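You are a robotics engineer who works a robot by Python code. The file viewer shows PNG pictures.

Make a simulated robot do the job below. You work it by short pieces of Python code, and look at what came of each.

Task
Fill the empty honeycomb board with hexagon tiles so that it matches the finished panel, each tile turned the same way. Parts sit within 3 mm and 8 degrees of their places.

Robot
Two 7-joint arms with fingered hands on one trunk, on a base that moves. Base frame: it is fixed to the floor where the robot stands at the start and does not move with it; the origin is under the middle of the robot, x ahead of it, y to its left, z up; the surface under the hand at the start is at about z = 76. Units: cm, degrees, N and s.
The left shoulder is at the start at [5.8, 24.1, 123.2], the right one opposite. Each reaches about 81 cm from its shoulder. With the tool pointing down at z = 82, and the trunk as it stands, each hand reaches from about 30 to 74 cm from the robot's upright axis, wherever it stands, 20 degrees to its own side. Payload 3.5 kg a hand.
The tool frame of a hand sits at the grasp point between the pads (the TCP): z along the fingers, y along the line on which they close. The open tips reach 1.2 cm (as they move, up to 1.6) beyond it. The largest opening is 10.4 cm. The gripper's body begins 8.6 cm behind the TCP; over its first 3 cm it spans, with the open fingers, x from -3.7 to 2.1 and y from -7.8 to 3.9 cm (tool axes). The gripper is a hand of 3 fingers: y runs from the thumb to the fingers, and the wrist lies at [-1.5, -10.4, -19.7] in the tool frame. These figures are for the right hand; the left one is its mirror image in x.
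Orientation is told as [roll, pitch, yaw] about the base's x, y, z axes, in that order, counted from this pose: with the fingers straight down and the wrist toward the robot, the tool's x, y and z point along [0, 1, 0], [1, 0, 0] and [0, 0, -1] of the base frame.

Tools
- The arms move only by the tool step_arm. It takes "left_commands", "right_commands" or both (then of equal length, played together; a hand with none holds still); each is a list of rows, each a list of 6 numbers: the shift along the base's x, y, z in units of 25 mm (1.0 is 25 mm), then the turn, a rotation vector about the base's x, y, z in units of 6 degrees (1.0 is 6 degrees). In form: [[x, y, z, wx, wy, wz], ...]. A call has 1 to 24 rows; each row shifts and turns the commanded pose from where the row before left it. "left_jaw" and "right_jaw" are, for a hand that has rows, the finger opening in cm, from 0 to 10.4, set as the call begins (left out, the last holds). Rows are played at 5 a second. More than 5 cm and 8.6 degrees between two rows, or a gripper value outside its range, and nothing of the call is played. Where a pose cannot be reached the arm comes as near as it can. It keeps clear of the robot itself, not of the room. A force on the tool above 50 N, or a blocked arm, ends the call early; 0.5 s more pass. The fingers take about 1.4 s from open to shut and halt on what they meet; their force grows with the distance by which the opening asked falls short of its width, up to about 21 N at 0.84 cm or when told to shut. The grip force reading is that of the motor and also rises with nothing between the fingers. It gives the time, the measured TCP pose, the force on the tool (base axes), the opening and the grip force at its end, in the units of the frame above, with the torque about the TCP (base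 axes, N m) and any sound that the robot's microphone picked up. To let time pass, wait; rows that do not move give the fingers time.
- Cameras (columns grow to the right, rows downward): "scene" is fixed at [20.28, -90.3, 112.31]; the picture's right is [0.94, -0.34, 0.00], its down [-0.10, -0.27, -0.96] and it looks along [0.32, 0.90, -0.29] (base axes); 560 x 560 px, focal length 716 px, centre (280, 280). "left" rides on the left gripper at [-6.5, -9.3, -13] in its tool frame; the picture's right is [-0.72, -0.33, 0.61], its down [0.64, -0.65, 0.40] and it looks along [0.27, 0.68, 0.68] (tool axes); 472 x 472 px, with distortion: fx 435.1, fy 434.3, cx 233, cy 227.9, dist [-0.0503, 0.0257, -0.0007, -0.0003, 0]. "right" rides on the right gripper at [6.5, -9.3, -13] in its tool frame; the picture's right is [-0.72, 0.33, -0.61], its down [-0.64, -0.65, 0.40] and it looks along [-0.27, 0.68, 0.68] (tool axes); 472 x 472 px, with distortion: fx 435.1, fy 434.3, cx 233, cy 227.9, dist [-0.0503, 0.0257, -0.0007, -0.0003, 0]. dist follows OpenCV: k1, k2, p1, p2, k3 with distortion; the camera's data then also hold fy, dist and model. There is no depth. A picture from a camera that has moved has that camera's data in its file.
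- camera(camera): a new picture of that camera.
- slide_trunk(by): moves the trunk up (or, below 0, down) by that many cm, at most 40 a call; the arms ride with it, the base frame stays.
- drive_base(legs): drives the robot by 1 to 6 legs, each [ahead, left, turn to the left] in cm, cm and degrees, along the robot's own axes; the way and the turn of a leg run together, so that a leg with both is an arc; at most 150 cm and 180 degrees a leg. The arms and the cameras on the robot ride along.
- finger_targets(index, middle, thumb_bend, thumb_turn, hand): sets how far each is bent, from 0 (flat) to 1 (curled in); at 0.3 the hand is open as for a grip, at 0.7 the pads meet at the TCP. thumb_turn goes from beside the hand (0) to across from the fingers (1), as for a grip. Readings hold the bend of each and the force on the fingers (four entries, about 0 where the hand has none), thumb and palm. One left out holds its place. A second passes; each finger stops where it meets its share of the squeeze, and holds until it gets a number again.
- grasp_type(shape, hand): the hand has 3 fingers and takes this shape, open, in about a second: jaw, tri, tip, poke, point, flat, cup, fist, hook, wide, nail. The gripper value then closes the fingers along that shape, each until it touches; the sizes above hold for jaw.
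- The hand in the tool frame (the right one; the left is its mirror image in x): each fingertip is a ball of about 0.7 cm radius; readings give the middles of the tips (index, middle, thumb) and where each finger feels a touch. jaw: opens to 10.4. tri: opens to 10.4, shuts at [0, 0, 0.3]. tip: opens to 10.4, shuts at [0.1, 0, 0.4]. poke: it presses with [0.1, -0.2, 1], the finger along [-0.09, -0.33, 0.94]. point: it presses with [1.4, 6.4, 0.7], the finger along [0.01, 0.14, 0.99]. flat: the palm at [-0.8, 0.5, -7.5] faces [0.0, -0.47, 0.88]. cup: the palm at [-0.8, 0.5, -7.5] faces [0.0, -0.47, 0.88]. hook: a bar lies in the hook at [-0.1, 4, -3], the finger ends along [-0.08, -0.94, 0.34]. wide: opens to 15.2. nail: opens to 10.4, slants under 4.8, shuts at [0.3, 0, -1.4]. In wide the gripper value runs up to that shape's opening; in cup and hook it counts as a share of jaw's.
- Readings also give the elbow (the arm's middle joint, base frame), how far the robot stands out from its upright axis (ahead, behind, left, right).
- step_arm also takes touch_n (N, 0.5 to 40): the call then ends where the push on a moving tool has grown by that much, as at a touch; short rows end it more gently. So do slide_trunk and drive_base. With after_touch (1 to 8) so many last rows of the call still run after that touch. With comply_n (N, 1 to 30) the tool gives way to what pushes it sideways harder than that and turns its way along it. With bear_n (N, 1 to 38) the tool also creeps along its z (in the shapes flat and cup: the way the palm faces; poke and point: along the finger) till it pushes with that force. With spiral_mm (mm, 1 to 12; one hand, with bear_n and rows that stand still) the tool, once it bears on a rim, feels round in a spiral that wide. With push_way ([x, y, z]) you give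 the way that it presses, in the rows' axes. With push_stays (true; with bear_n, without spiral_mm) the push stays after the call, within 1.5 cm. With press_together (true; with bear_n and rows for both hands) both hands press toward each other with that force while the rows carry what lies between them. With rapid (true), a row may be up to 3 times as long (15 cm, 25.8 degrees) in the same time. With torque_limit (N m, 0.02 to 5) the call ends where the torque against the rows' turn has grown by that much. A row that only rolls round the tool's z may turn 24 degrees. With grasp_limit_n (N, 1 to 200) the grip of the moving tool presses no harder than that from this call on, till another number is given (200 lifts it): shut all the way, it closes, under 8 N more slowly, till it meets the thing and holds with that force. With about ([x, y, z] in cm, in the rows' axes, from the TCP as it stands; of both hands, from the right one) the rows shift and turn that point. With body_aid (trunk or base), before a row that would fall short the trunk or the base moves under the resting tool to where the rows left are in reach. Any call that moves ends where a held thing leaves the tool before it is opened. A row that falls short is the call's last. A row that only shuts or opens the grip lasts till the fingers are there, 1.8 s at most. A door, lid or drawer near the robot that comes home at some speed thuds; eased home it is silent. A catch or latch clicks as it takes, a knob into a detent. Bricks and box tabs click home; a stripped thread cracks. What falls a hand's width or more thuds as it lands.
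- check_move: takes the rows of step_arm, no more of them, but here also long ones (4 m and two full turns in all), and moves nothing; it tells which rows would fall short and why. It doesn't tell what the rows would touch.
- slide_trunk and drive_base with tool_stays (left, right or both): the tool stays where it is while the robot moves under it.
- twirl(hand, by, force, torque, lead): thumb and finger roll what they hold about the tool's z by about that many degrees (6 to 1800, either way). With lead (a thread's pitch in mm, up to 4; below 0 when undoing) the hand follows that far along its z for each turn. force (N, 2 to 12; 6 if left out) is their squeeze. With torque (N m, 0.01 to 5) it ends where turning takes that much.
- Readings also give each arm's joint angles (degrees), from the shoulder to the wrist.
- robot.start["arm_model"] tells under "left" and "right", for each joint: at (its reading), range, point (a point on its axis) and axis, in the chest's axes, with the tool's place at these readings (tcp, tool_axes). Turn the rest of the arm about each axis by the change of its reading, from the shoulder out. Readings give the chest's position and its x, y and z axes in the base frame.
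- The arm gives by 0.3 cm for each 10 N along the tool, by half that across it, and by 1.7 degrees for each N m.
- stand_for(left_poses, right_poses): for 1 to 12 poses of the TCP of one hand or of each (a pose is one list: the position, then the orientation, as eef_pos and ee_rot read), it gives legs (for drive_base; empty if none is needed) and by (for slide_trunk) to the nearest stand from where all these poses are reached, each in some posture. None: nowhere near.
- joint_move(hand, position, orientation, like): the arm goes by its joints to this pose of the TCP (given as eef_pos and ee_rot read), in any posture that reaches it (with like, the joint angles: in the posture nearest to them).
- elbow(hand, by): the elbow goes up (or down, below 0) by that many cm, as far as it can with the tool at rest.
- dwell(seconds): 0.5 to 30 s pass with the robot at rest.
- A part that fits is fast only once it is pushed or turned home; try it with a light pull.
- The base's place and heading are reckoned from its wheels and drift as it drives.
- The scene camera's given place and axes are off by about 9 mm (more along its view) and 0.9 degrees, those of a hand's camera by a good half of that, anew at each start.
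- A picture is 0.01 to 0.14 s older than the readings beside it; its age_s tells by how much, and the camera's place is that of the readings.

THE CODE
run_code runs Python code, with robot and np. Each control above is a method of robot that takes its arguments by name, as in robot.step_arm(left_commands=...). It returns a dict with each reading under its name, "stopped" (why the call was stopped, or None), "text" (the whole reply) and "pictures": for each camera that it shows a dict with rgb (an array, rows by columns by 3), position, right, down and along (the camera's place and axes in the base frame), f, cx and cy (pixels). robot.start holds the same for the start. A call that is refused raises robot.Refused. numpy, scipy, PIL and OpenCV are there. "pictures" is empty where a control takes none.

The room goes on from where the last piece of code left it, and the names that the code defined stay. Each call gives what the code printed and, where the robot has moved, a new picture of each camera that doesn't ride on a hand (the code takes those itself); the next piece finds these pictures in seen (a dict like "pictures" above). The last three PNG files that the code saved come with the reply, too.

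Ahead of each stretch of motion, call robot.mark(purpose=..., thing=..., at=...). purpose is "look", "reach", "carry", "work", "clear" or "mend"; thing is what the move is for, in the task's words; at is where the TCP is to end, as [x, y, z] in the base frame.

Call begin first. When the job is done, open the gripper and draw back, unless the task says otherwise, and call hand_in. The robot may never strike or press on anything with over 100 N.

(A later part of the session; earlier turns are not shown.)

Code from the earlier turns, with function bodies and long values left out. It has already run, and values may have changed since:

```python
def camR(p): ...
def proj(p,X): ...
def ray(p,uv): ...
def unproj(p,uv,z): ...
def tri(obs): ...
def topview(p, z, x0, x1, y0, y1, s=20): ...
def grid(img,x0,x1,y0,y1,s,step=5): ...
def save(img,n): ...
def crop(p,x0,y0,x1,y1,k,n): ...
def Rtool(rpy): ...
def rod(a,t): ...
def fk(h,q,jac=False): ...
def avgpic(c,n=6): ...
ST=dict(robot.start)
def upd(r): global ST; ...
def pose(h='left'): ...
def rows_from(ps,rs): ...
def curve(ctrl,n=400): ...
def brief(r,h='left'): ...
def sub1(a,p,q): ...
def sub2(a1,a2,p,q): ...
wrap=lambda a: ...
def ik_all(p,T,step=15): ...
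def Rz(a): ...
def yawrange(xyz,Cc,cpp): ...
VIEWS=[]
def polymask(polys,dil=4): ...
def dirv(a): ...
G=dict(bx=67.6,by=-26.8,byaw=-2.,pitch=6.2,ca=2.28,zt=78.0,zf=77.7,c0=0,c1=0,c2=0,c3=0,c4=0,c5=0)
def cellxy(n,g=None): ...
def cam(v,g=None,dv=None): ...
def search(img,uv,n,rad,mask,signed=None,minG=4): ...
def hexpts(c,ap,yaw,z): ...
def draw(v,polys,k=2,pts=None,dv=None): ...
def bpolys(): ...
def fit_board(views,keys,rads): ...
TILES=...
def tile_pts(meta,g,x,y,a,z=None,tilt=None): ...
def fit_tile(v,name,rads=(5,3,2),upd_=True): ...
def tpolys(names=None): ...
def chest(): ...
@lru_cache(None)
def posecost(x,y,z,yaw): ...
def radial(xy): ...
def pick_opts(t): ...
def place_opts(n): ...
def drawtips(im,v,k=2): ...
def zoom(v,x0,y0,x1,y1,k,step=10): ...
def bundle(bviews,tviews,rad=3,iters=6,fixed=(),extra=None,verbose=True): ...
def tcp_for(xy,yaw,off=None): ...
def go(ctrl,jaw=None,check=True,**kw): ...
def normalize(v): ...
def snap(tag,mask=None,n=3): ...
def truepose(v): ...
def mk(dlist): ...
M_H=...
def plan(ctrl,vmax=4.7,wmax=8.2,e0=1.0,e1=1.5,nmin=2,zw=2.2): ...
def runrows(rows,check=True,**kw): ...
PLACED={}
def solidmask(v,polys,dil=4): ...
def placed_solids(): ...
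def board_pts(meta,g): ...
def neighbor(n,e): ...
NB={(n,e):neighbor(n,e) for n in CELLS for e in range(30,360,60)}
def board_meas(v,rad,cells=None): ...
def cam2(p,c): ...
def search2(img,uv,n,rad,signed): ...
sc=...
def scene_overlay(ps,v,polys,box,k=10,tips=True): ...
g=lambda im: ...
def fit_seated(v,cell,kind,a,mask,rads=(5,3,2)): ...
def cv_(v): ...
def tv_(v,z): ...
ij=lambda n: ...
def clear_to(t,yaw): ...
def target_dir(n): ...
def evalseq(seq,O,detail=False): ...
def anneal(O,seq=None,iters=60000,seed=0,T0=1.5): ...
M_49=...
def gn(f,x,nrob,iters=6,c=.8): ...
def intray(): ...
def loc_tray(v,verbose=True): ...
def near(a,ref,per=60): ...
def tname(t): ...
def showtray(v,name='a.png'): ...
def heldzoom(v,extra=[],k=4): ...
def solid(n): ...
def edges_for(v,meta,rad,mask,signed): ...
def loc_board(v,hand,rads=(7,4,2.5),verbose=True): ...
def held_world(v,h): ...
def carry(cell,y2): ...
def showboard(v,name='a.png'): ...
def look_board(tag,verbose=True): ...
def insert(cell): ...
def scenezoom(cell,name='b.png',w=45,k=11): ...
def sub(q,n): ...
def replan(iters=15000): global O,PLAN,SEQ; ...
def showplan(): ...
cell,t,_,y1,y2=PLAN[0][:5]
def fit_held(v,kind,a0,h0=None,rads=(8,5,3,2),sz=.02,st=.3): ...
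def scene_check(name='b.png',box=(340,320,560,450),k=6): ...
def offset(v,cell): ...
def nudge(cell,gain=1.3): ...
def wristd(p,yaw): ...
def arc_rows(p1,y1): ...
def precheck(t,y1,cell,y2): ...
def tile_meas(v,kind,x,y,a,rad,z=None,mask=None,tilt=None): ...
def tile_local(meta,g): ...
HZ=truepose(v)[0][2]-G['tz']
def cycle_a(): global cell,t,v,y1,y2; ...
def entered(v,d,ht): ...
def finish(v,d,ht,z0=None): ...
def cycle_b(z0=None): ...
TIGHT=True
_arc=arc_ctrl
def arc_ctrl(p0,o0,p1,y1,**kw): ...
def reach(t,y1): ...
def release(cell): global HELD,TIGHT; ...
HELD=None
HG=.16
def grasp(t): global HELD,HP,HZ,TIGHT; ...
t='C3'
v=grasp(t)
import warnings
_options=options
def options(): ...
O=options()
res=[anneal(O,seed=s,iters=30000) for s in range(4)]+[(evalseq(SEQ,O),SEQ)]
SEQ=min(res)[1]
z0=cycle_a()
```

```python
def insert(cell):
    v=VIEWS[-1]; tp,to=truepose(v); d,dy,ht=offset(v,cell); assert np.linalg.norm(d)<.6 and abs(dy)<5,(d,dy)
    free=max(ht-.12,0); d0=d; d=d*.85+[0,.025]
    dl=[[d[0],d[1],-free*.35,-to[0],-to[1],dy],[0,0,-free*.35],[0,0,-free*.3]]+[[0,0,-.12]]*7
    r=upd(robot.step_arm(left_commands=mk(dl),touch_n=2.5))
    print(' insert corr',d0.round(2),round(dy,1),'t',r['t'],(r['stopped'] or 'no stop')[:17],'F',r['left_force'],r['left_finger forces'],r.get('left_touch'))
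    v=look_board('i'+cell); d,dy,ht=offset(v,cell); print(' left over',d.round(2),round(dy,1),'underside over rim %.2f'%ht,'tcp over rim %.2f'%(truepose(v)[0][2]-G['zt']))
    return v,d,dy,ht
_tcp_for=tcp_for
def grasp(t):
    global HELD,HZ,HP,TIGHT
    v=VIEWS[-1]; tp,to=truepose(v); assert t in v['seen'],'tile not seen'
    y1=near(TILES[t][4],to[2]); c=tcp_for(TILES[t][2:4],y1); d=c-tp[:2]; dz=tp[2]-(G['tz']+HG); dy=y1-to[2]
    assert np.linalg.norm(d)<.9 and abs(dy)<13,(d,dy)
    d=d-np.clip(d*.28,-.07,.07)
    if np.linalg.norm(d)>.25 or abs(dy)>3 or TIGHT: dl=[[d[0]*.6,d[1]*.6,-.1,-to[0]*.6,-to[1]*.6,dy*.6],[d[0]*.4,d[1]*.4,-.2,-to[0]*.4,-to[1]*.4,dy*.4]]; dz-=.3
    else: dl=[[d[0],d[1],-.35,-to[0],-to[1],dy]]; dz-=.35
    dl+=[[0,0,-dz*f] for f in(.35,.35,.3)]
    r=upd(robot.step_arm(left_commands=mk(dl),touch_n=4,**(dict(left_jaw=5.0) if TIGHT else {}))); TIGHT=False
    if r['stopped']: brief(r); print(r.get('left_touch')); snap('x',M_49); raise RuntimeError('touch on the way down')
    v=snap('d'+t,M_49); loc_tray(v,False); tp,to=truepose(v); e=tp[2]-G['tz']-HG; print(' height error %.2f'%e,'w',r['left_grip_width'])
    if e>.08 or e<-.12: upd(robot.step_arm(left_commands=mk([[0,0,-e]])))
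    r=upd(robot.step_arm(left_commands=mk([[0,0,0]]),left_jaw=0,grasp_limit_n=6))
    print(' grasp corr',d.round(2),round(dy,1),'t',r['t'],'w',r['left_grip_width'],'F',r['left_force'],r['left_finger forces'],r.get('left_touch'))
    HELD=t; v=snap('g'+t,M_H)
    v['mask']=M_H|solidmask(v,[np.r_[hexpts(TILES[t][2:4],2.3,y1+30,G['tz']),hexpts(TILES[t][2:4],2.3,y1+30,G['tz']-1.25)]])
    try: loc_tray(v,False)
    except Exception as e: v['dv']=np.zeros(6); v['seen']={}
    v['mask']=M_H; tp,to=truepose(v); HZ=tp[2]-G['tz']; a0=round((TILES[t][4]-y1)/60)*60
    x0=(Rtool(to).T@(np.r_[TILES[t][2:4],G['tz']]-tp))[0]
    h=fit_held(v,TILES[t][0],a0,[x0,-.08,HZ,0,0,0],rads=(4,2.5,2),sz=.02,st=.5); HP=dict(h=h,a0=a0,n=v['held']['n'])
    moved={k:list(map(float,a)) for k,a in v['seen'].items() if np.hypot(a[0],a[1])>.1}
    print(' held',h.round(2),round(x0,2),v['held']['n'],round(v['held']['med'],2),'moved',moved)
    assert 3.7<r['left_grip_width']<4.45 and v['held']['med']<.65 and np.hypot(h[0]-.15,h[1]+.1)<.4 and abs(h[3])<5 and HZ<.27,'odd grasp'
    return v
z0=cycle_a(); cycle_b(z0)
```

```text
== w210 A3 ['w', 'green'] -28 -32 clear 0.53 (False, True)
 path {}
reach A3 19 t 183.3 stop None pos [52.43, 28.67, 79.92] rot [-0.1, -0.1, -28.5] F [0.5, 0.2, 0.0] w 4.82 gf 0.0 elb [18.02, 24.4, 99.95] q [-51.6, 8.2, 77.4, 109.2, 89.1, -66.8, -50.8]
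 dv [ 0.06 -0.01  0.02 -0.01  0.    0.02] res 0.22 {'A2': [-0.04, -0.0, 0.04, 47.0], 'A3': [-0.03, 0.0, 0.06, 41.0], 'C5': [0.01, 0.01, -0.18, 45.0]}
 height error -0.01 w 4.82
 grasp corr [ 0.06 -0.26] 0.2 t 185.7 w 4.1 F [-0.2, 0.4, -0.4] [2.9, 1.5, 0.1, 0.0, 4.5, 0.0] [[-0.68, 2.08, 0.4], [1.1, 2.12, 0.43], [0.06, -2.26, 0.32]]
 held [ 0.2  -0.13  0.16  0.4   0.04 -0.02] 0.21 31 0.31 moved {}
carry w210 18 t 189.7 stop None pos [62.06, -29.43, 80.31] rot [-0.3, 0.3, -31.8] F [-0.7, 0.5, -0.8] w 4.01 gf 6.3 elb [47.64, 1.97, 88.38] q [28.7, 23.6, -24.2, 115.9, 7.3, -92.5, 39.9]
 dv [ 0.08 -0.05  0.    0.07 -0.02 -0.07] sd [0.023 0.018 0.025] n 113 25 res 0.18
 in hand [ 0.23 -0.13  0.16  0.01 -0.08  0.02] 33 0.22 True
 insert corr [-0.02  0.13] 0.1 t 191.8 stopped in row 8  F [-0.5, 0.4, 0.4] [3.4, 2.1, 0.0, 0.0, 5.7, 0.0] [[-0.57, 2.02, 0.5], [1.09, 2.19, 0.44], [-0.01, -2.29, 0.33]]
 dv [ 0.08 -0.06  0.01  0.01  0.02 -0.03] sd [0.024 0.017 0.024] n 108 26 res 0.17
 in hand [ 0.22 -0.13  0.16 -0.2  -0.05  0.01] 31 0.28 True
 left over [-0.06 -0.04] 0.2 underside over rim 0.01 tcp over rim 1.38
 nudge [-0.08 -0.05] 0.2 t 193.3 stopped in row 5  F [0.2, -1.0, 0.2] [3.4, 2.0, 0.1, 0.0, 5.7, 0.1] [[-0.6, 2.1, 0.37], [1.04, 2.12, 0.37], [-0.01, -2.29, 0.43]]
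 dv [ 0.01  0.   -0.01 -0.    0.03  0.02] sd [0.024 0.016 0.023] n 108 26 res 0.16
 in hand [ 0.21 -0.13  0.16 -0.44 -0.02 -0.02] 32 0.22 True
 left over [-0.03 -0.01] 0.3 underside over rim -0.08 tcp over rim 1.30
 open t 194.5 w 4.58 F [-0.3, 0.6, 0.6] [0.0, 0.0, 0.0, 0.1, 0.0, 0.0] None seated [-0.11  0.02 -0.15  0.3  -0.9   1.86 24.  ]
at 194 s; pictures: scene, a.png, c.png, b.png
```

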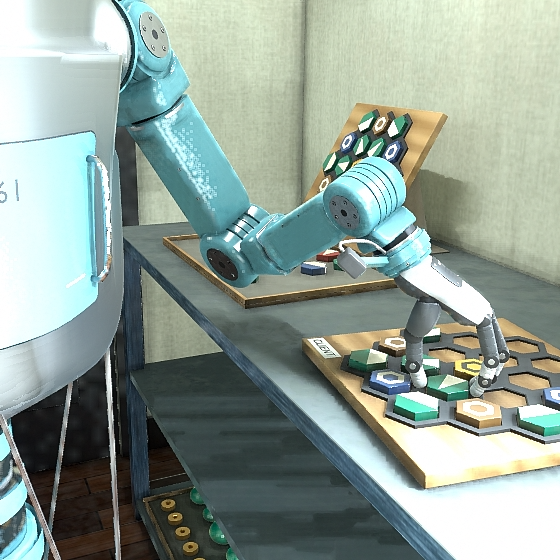

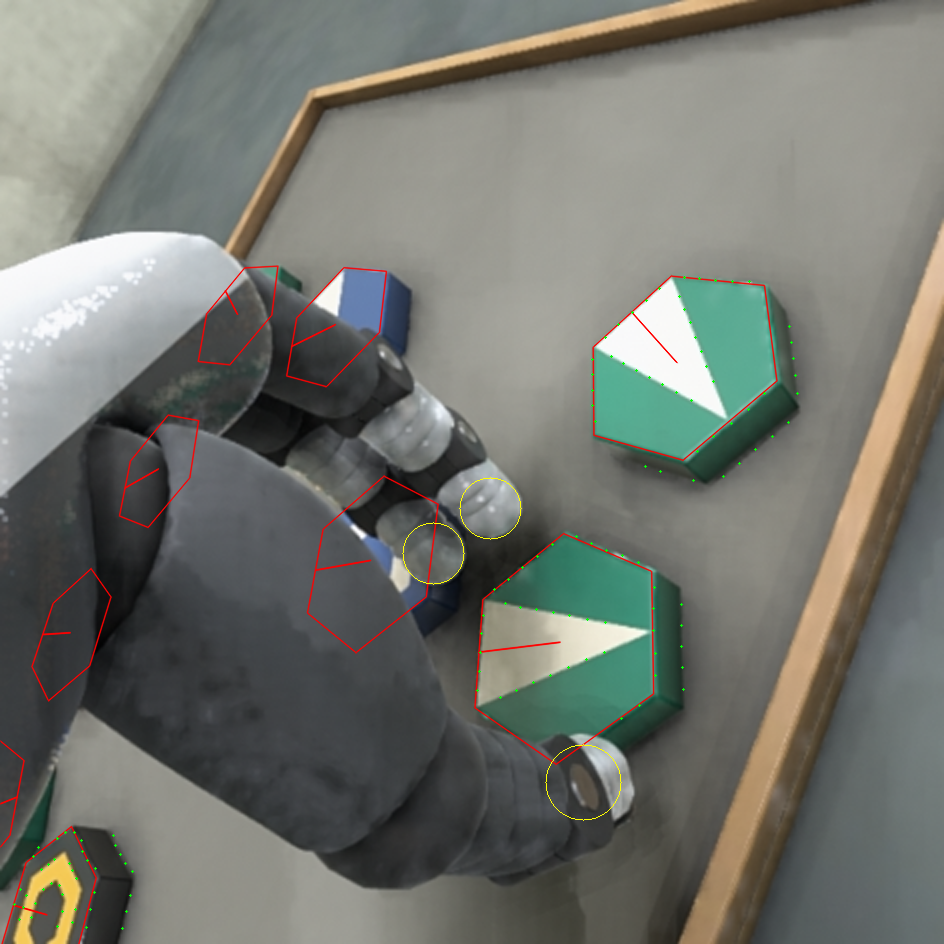

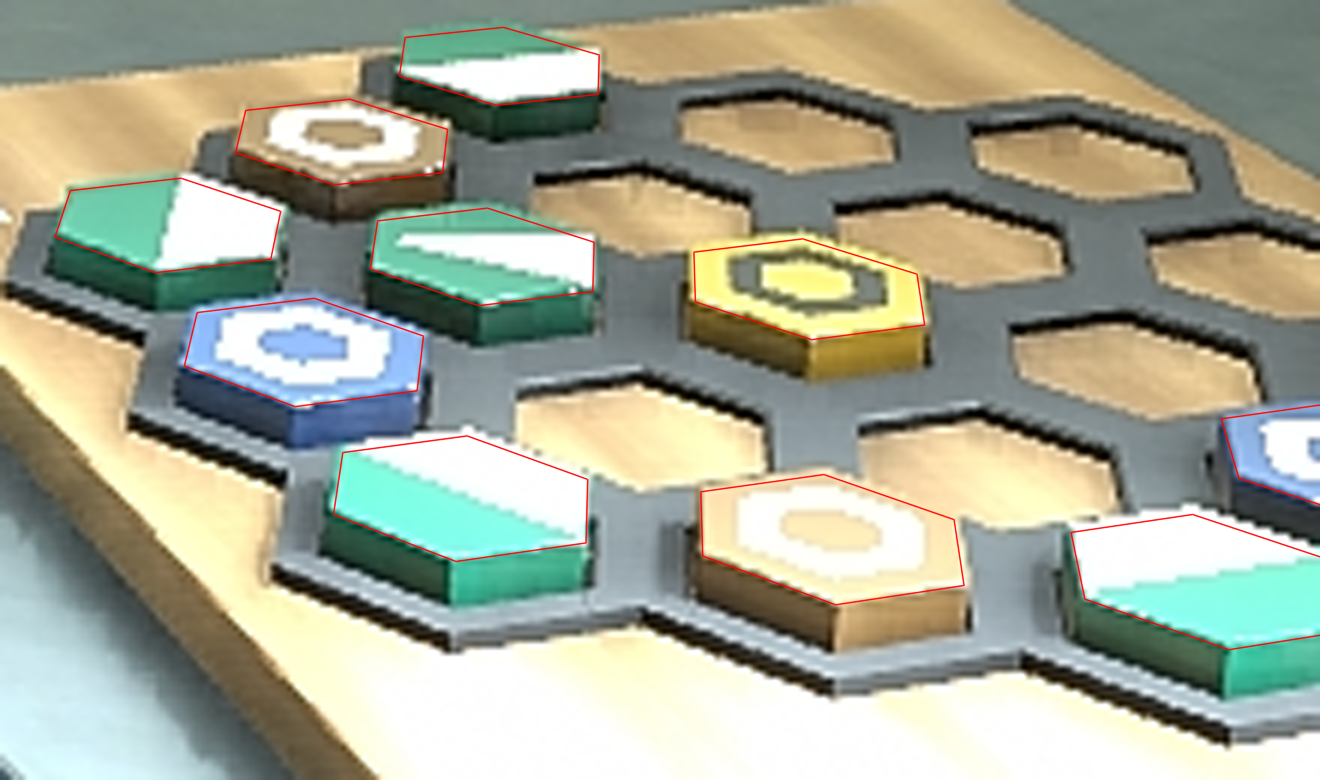

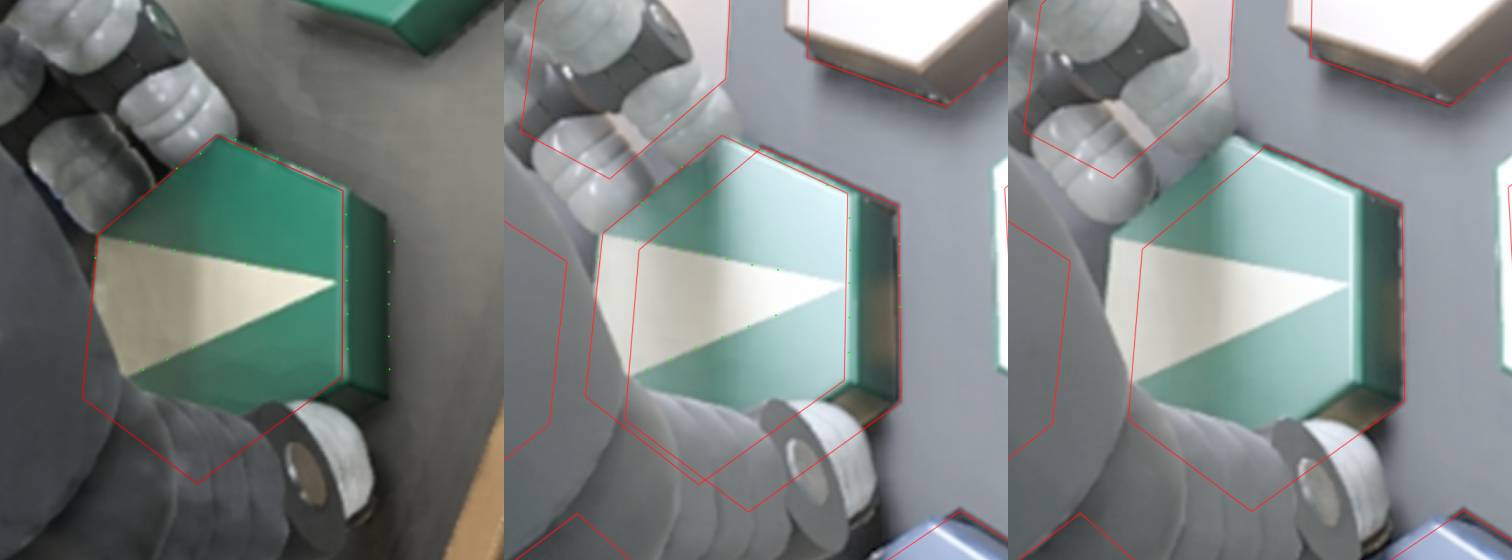

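```python
def seatview(cell,name='c.png'):
    ps=avgpic('scene',5); u=proj(cam2(ps,sc),[*cellxy(cell),G['zt']+.5]).round().astype(int); x0=min(u[0]-55,450)
    save(scene_overlay(ps,None,[hexpts(cellxy(n),2.15,G['byaw'],G['zf']+G['th']) for n in PLACED],(x0,u[1]-30,x0+110,u[1]+30),11,False),name)
seatview('w210')
```

```text
at 194 s; pictures: c.png
```

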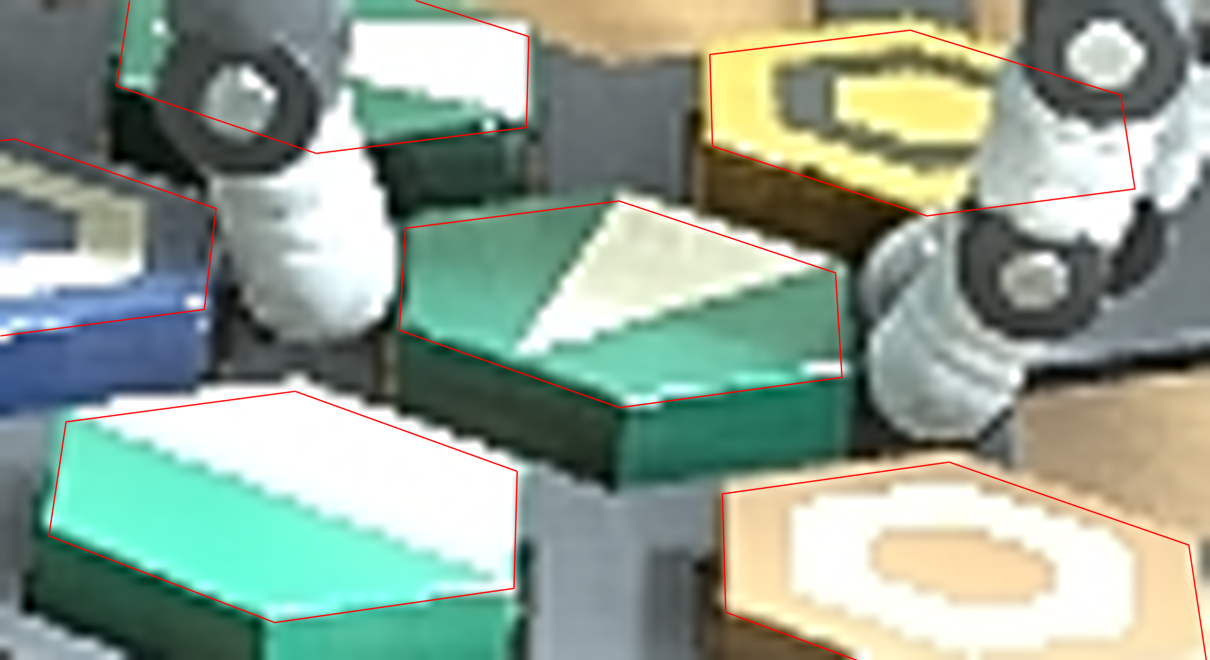

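```python
def brushing():
    tc=ST.get('left_touch') if LASTTOUCH is not None else None
    return LASTTOUCH is not None and LASTTOUCH[2] is not None and LASTTOUCH[2][1]<-3.4
LASTTOUCH=None
def arc_ctrl(p0,o0,p1,y1,**kw):
    c=_arc(p0,o0,p1,y1,**kw)
    if brushing() and HELD is None and np.linalg.norm(np.array(p0)-truepose(VIEWS[-1])[0])<.01:
        s=np.r_[dirv(o0[2])*.08,0,0,0,0]; c=[c[0],c[0]+s+[0,0,.1,0,0,0],c[1]+s,c[2]+s]+c[3:]
    return c
def reach(t,y1):
    global LASTTOUCH
    y1=near(TILES[t][4],y1); c=tcp_for(TILES[t][2:4],y1)
    rows,q=arc_rows([*c,G['tz']+1.85],y1); LASTTOUCH=None
    robot.mark(purpose='reach',thing=tname(t),at=[float(c[0]),float(c[1]),float(G['tz']+HG)])
    r=runrows(rows,False); print('reach',t,len(rows),end=' '); brief(r)
    v=snap('r'+t,M_49); loc_tray(v); return v
def release(cell):
    global HELD,TIGHT,LASTTOUCH
    t=HELD; tp,to=truepose(VIEWS[-1]); Xh,a=held_world(VIEWS[-1],HP['h']); a=near(30+G['byaw'],a)
    e=int(round((to[2]-G['byaw']-30)/60)*60+30)%360; TIGHT=NB[cell,(e+180)%360] in PLACED
    robot.mark(purpose='clear',thing=tname(t),at=[float(tp[0]),float(tp[1]),float(tp[2]+2)])
    r=upd(robot.step_arm(left_commands=mk([[0,0,0]]),left_jaw=4.65 if TIGHT else 4.9)); LASTTOUCH=r.get('left_touch')
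    PLACED[cell]=t; HELD=None; v=snap('o'+cell,M_49); loc_board(v,M_49,verbose=False)
    print(' open t',r['t'],'w',r['left_grip_width'],'F',r['left_force'],r['left_finger forces'],r.get('left_touch'),'seated',fit_seated(v,cell,TILES[t][0],a,M_49))
    return v
z0=cycle_a(); cycle_b(z0)
```

```text
== h30 C6 ['h', 'green'] 44 -32 clear 0.94 (False, False)
 path {}
reach C6 21 t 199.1 stop None pos [63.55, 49.86, 79.92] rot [-0.3, 0.1, 44.5] F [0.4, -0.1, 0.7] w 4.67 gf 0.0 elb [32.5, 27.22, 97.98] q [-36.4, 33.3, 85.3, 73.1, 41.5, -61.6, 14.2]
 dv [-0.14 -0.03  0.03  0.01 -0.   -0.02] res 0.21 {'C5': [0.01, -0.01, -0.33, 37.0], 'C6': [0.05, -0.0, 0.06, 36.0], 'D5': [0.01, 0.03, 0.16, 31.0], 'D6': [0.06, 0.01, -0.31, 51.0]}
 height error 0.03 w 4.91
 grasp corr [ 0.1  -0.06] 0.0 t 201.6 w 4.05 F [0.8, 0.2, 0.4] [3.4, 1.5, 0.0, 0.1, 4.9, 0.0] [[-0.55, 2.19, 0.47], [1.08, 2.2, 0.38], [-0.01, -2.27, 0.34]]
 held [ 0.17 -0.08  0.18  0.24 -0.03  0.01] 0.17 29 0.14 moved {}
carry h30 20 t 206.0 stop None pos [78.54, -20.28, 80.44] rot [-0.2, 0.1, -31.4] F [-0.1, -0.3, -1.8] w 4.03 gf 6.4 elb [53.84, 7.93, 94.13] q [33.4, 41.9, -14.0, 94.2, 30.6, -72.6, 25.4]
 dv [ 0.15  0.05 -0.07  0.09 -0.04  0.04] sd [0.019 0.013 0.032] n 104 10 res 0.25
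 in hand [ 0.15 -0.12  0.18  0.1  -0.03  0.  ] 28 0.2 True
 insert corr [-0.19 -0.1 ] -0.3 t 208.0 stopped in row 7  F [-0.7, 1.1, -0.1] [3.5, 1.7, 0.0, 0.1, 5.8, 0.0] [[-0.64, 2.14, 0.38], [1.1, 2.07, 0.28], [0.02, -2.34, 0.37]]
 dv [ 0.1  -0.   -0.01  0.07 -0.06  0.03] sd [0.017 0.011 0.028] n 108 10 res 0.31
 in hand [ 0.14 -0.16  0.18 -0.27  0.06 -0.05] 25 0.42 False
 left over [-0.04 -0.  ] 0.1 underside over rim -0.05 tcp over rim 1.35
NOT RELEASED
at 208 s; pictures: scene, a.png, c.png, b.png
```

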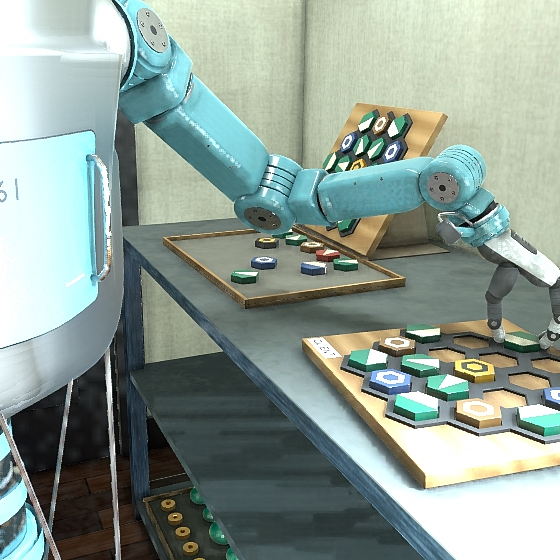

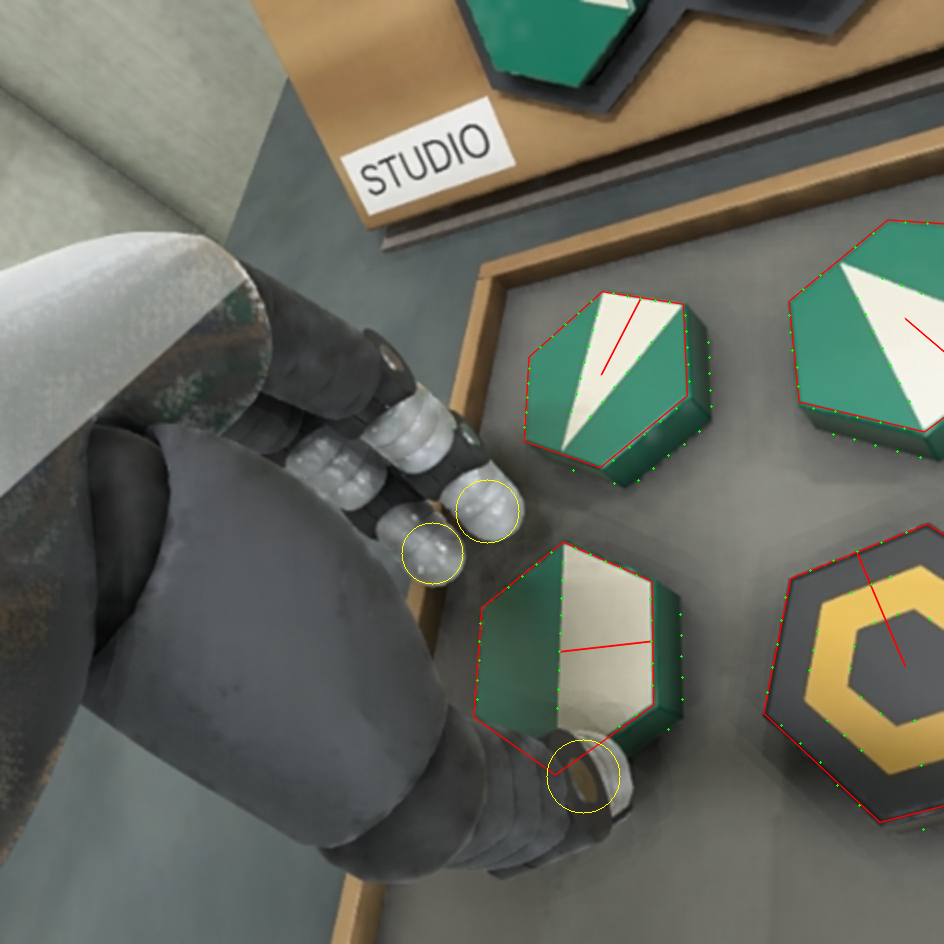

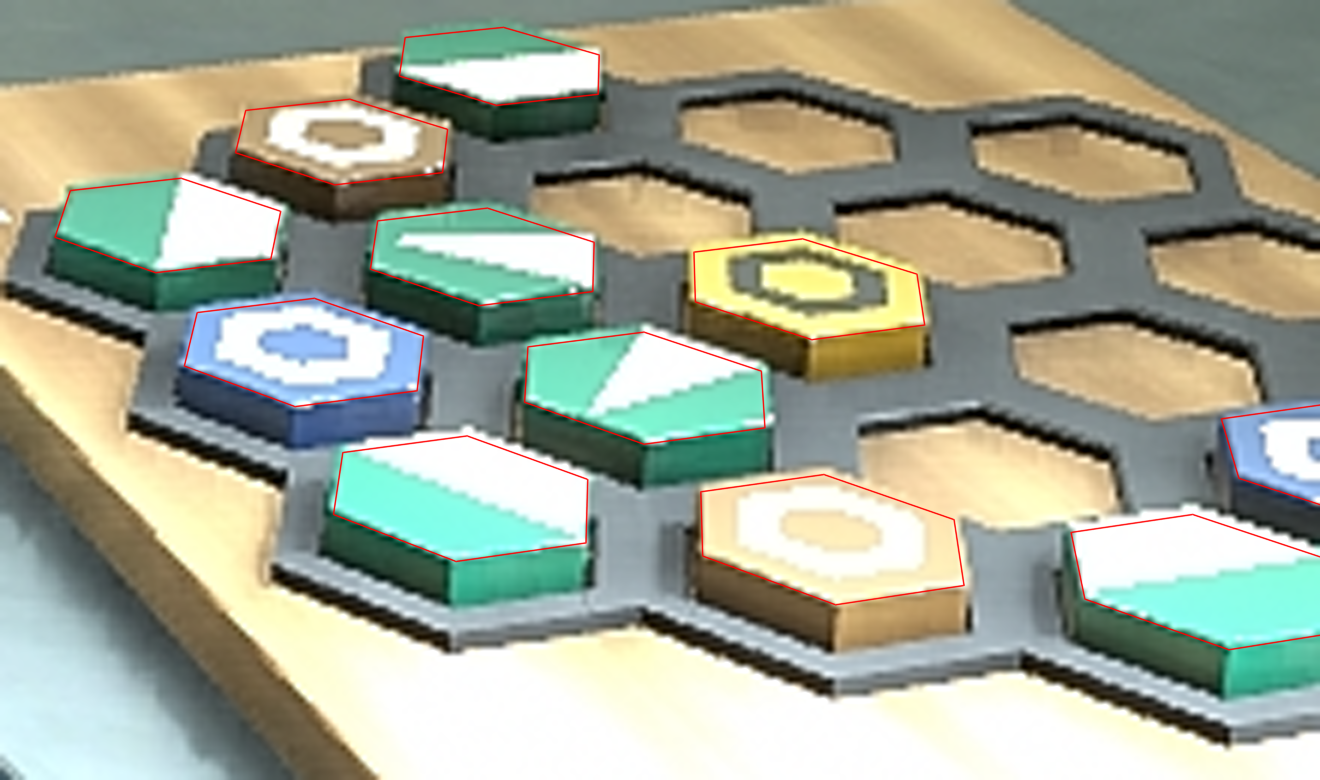

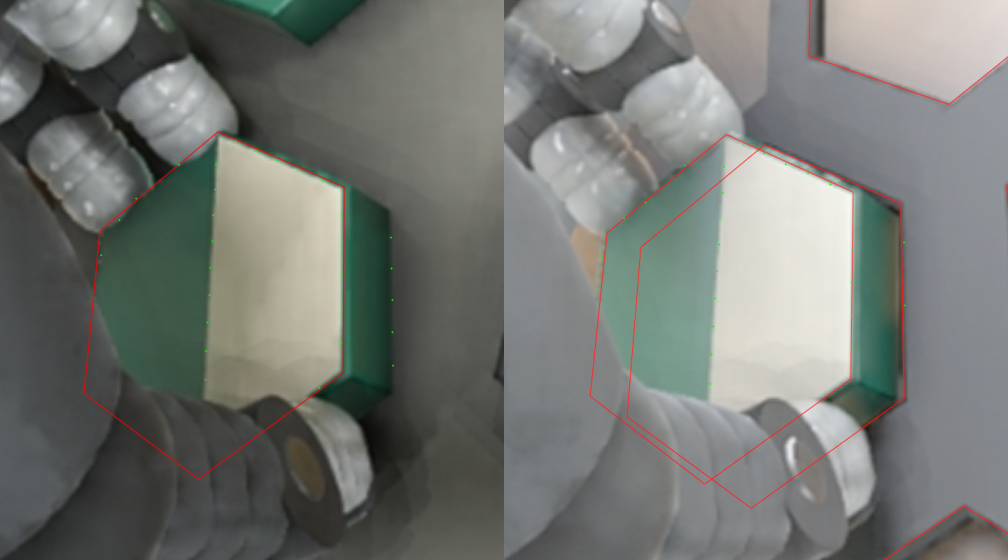

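```python
BIAS=np.array([-.06,-.04])
v,d,dy,ht=nudge(cell); finish(v,d,ht); seatview(cell)
```

```text
nudge [-0.07 -0.04] 0.1 t 209.5 stopped in row 5  F [-0.1, 0.7, 1.4] [3.8, 1.8, 0.0, 0.0, 5.9, 0.1] [[-0.6, 2.11, 0.36], [1.14, 2.11, 0.44], [-0.02, -2.26, 0.47]]
 dv [ 0.09  0.05 -0.03  0.03 -0.05  0.06] sd [0.017 0.011 0.027] n 115 10 res 0.31
 in hand [ 0.17 -0.13  0.18 -0.29  0.03 -0.03] 26 0.22 True
 left over [0.06 0.  ] 0.4 underside over rim -0.15 tcp over rim 1.24
 open t 211.0 w 4.89 F [0.2, 1.0, 0.0] [0.0, 0.1, 0.0, 0.0, 0.3, 0.0] [None, None, [-0.38, -3.72, 1.16]] seated [-0.23 -0.12 -1.82  0.33 -2.32 -0.01 19.  ]
at 211 s; pictures: scene, b.png, c.png
```

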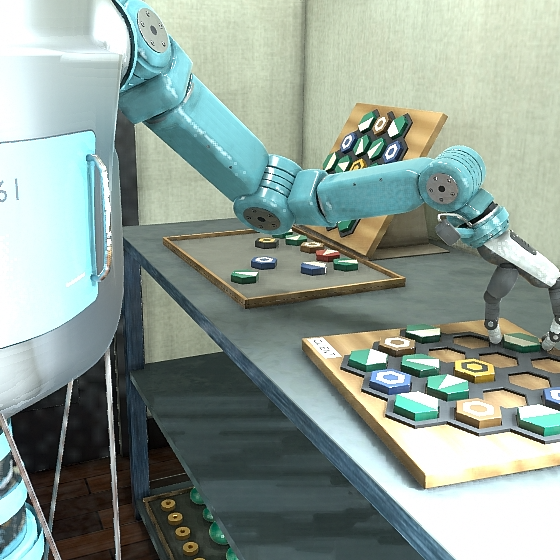

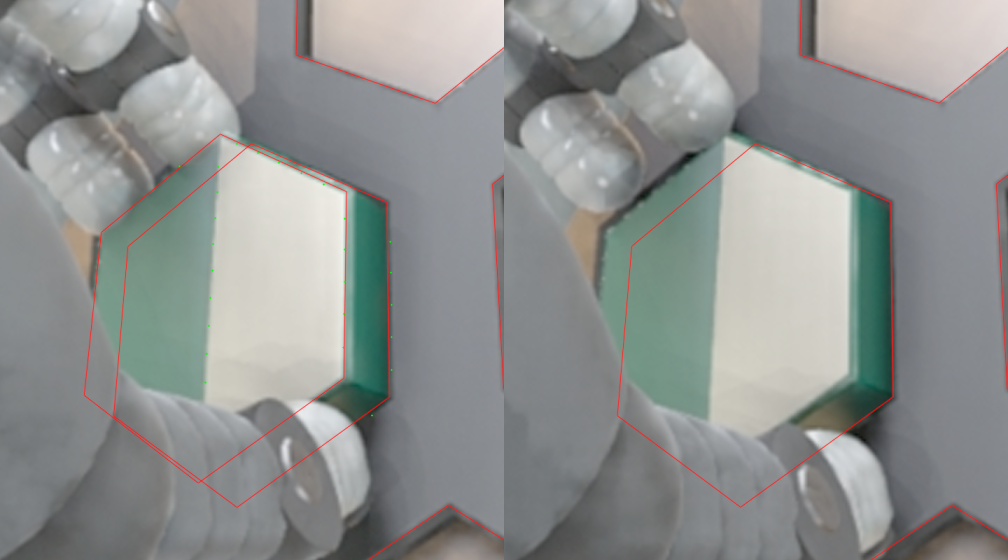

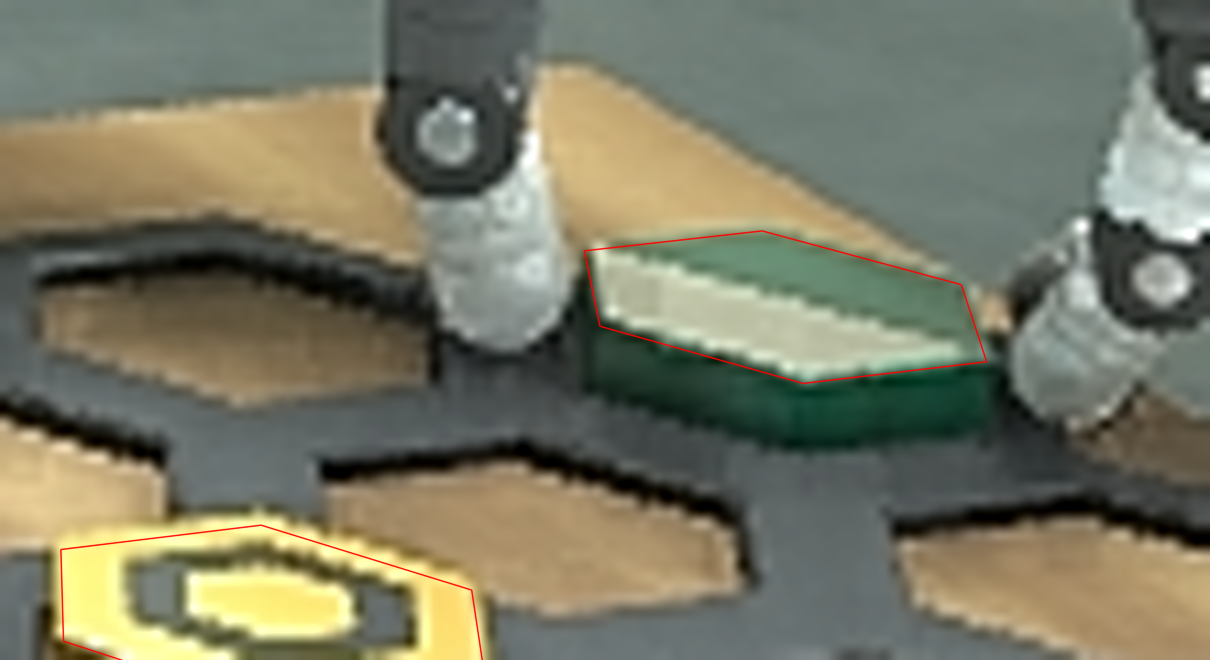

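```python
def brushing(): return TIGHT and LASTTOUCH is not None and LASTTOUCH[2] is not None and LASTTOUCH[2][1]<-3.4 and LASTTOUCH[2][2]<1.05
def cycle_b(z0=None):
    v=carry(cell,y2); v,d,dy,ht=insert(cell)
    if not entered(v,d,ht) and np.linalg.norm(d)>.04: v,d,dy,ht=nudge(cell,1.15)
    ok=finish(v,d,ht,z0); seatview(cell,'a.png'); return ok
z0=cycle_a(); cycle_b(z0)
```

```text
== r60 B3 ['r', 'blue'] 90 28 clear 9.78 (False, False)
 path {}
reach B3 19 t 215.3 stop None pos [59.4, 29.04, 80.01] rot [-0.2, -0.3, 90.1] F [0.3, 0.2, -1.2] w 4.9 gf 0.1 elb [31.07, 24.08, 94.34] q [-32.1, 27.0, 57.4, 119.9, 12.2, -112.0, 94.5]
 dv [-0.11  0.    0.    0.    0.04  0.04] res 0.22 {'B3': [0.05, 0.02, -0.26, 58.0], 'C5': [0.02, -0.01, 0.13, 75.0], 'D4': [0.04, 0.02, -0.13, 62.0], 'D5': [-0.01, -0.03, 0.04, 31.0]}
 height error 0.00 w 4.9
 grasp corr [0.12 0.09] -0.5 t 217.8 w 4.07 F [-1.1, 0.1, 0.3] [3.6, 2.1, 0.0, 0.0, 5.7, 0.0] [[-0.58, 2.23, 0.4], [1.07, 2.08, 0.41], [0.0, -2.3, 0.31]]
 held [ 0.05 -0.08  0.17 -0.07 -0.03  0.1 ] 0.08 50 0.23 moved {}
carry r60 15 t 221.8 stop None pos [73.48, -16.93, 80.22] rot [0.0, -0.2, 28.2] F [0.0, -0.1, -1.4] w 3.95 gf 5.4 elb [57.39, 6.63, 98.06] q [48.4, 47.3, -46.0, 101.7, 21.9, -107.7, 102.3]
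 dv [ 0.13 -0.01 -0.07  0.09 -0.03  0.14] sd [0.015 0.015 0.032] n 68 7 res 0.23
 in hand [ 0.02 -0.17  0.17 -0.44 -0.08  0.09] 50 0.26 True
 insert corr [-0.16  0.06] 0.3 t 224.1 stopped in row 9  F [0.9, 0.4, 0.4] [3.7, 2.2, 0.0, 0.0, 5.8, 0.0] [[-0.42, 2.07, 0.42], [1.02, 2.05, 0.42], [0.05, -2.28, 0.32]]
 dv [ 0.05  0.07  0.04  0.09 -0.07  0.09] sd [0.014 0.013 0.03 ] n 68 7 res 0.22
 in hand [ 0.01 -0.18  0.16  2.9   0.09 -0.07] 49 0.45 False
 left over [-0.02 -0.1 ] -0.5 underside over rim -0.12 tcp over rim 1.26
 open t 225.4 w 4.85 F [0.2, -0.2, 0.1] [0.0, 0.0, 0.1, 0.1, 0.0, 0.0] None seated [-0.07 -0.18  0.02  0.34 -0.94  0.84 44.  ]
at 225 s; pictures: scene, c.png, b.png, a.png
```

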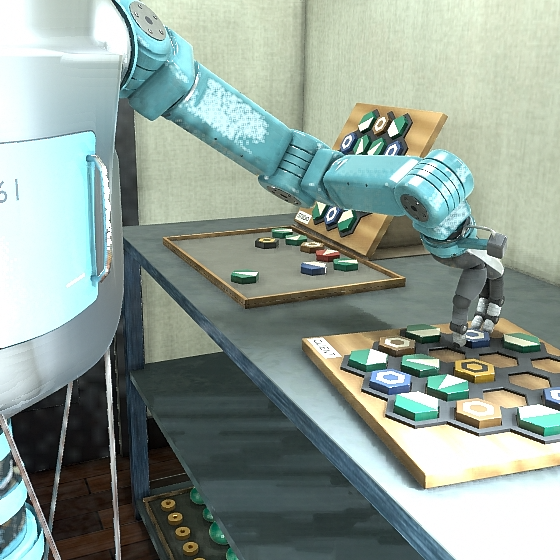

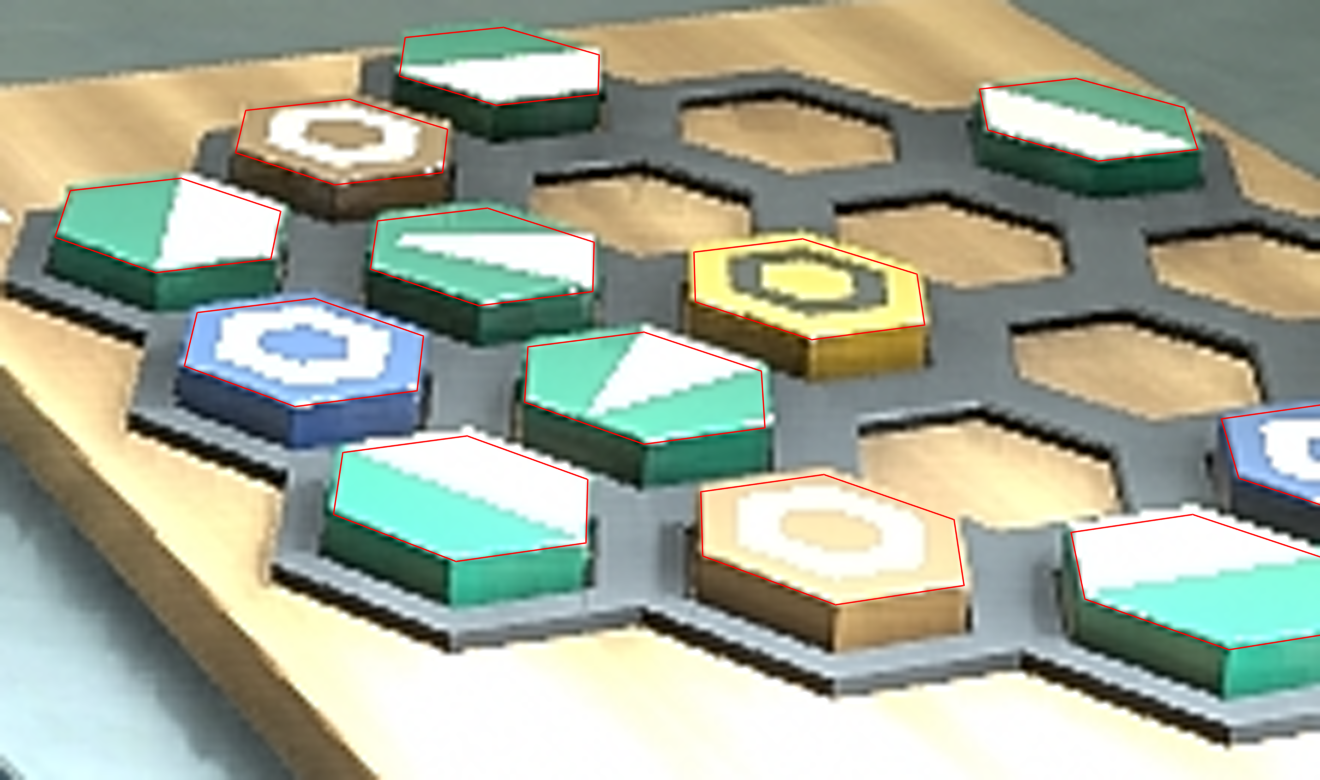

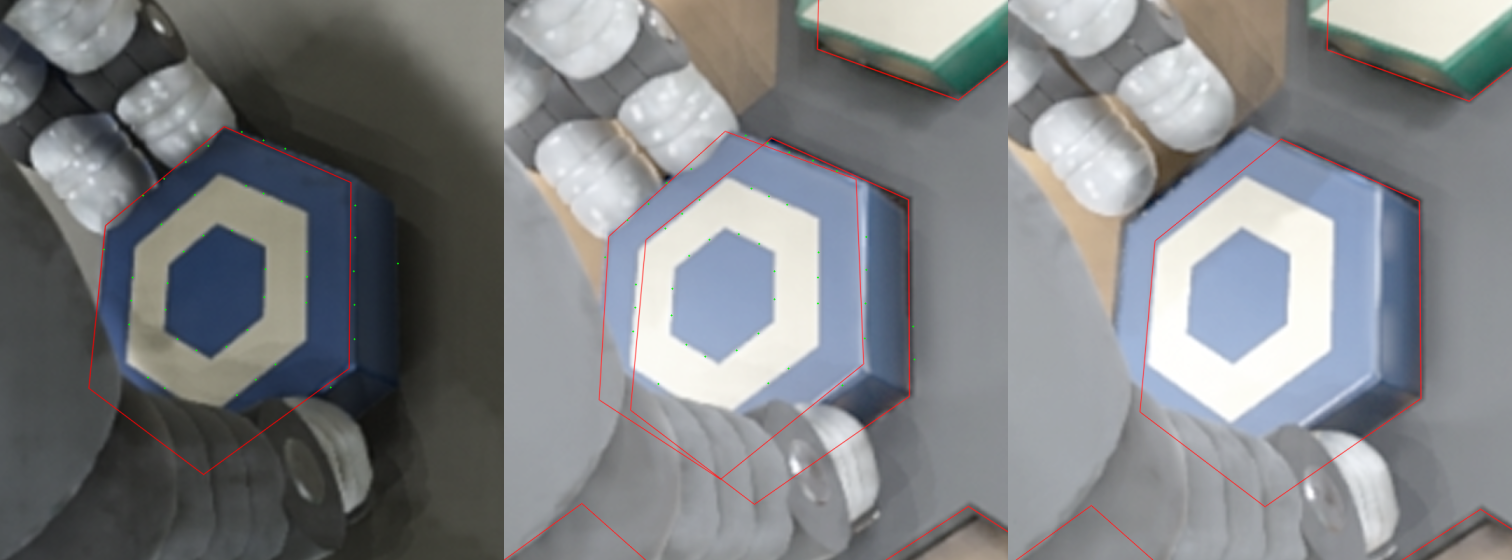

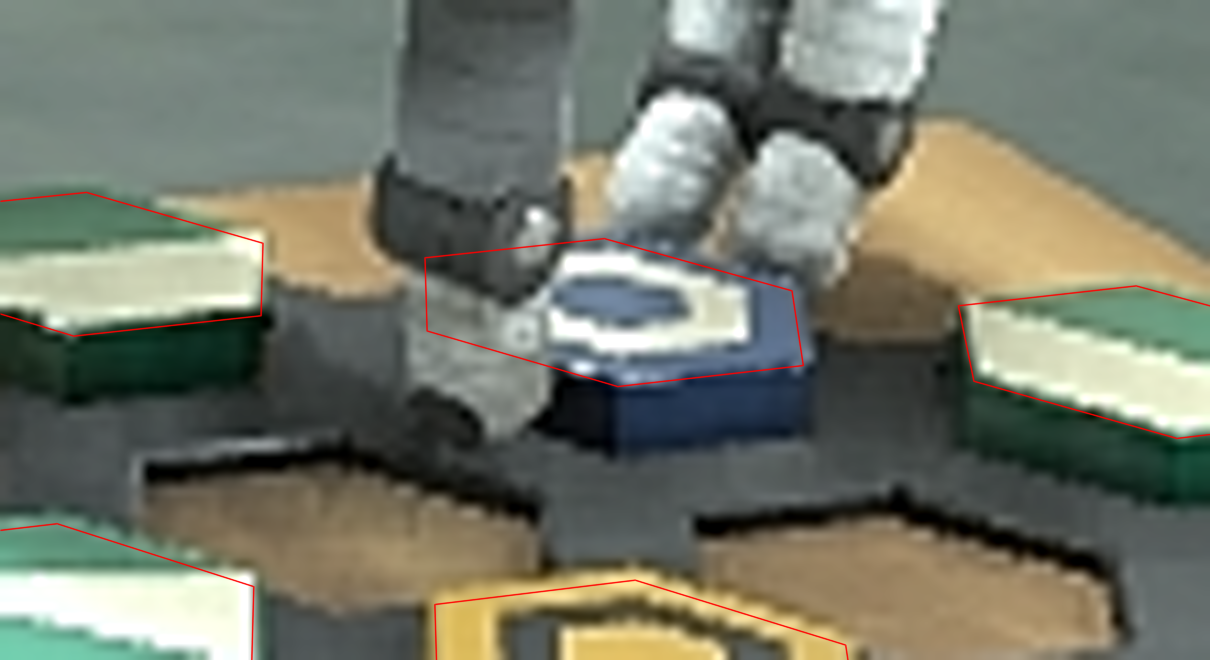

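```python
z0=cycle_a(); cycle_b(z0)
```

```text
== w90 D6 ['w', 'green'] 44 -32 clear 0.60 (False, True)
 path {}
reach D6 19 t 229.6 stop None pos [70.0, 50.56, 79.97] rot [-0.3, -0.3, 44.0] F [0.3, -0.5, -0.2] w 4.85 gf 0.1 elb [48.42, 26.75, 117.62] q [50.0, 104.9, -128.1, 56.6, 33.7, 10.2, 135.7]
 dv [-0.05  0.01  0.01 -0.    0.    0.  ] res 0.21 {'D6': [0.05, -0.01, 0.08, 38.0]}
 height error -0.04 w 4.85
 grasp corr [0.19 0.06] 0.4 t 231.7 w 4.09 F [0.2, 0.1, 0.3] [3.2, 1.9, 0.1, 0.0, 5.1, 0.1] [[-0.54, 2.27, 0.37], [1.12, 2.17, 0.36], [0.05, -2.22, 0.24]]
 held [ 0.23 -0.04  0.1  -0.93  0.01  0.03] 0.16 31 0.22 moved {}
carry w90 20 t 236.1 stop None pos [67.56, -20.11, 80.04] rot [0.0, -0.2, -30.5] F [0.3, 0.5, 0.1] w 4.04 gf 6.2 elb [56.29, 14.49, 101.91] q [39.7, 63.4, -47.5, 119.4, 29.4, -70.8, 65.1]
 dv [ 0.04  0.    0.11  0.01  0.02 -0.01] sd [0.028 0.02  0.036] n 163 36 res 0.19
 in hand [ 0.22 -0.1   0.1  -0.55 -0.05  0.06] 33 0.28 True
 insert corr [ 0.03 -0.13] -0.3 t 238.3 stopped in row 8  F [-0.6, -0.8, 0.6] [3.5, 2.0, 0.0, 0.1, 6.4, 0.0] [[-0.6, 2.1, 0.41], [1.09, 2.11, 0.32], [-0.14, -2.35, 0.34]]
 dv [ 0.09  0.01  0.03  0.08  0.08 -0.01] sd [0.028 0.02  0.034] n 156 35 res 0.22
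 in hand [ 0.22 -0.12  0.1  -1.93 -0.05  0.02] 31 0.24 True
 left over [-0.04 -0.04] 0.9 underside over rim -0.03 tcp over rim 1.29
 nudge [-0.05 -0.05] 0.9 t 239.8 stopped in row 5  F [0.2, 0.6, 1.1] [4.0, 1.9, 0.0, 0.1, 6.2, 0.0] [[-0.68, 2.25, 0.57], [1.15, 2.14, 0.34], [-0.09, -2.34, 0.45]]
 dv [0.1  0.01 0.04 0.07 0.03 0.01] sd [0.027 0.019 0.033] n 161 39 res 0.21
 in hand [ 0.16 -0.12  0.1  -0.83  0.02 -0.03] 32 0.35 True
 left over [0.01 0.01] -0.5 underside over rim -0.04 tcp over rim 1.28
 open t 240.8 w 4.54 F [0.9, -0.1, 1.2] [0.2, 0.0, 0.0, 0.0, 0.2, 0.1] None seated [ 0.05  0.02 -0.57  0.1  -1.35  0.69 24.  ]
at 241 s; pictures: scene, c.png, b.png, a.png
```

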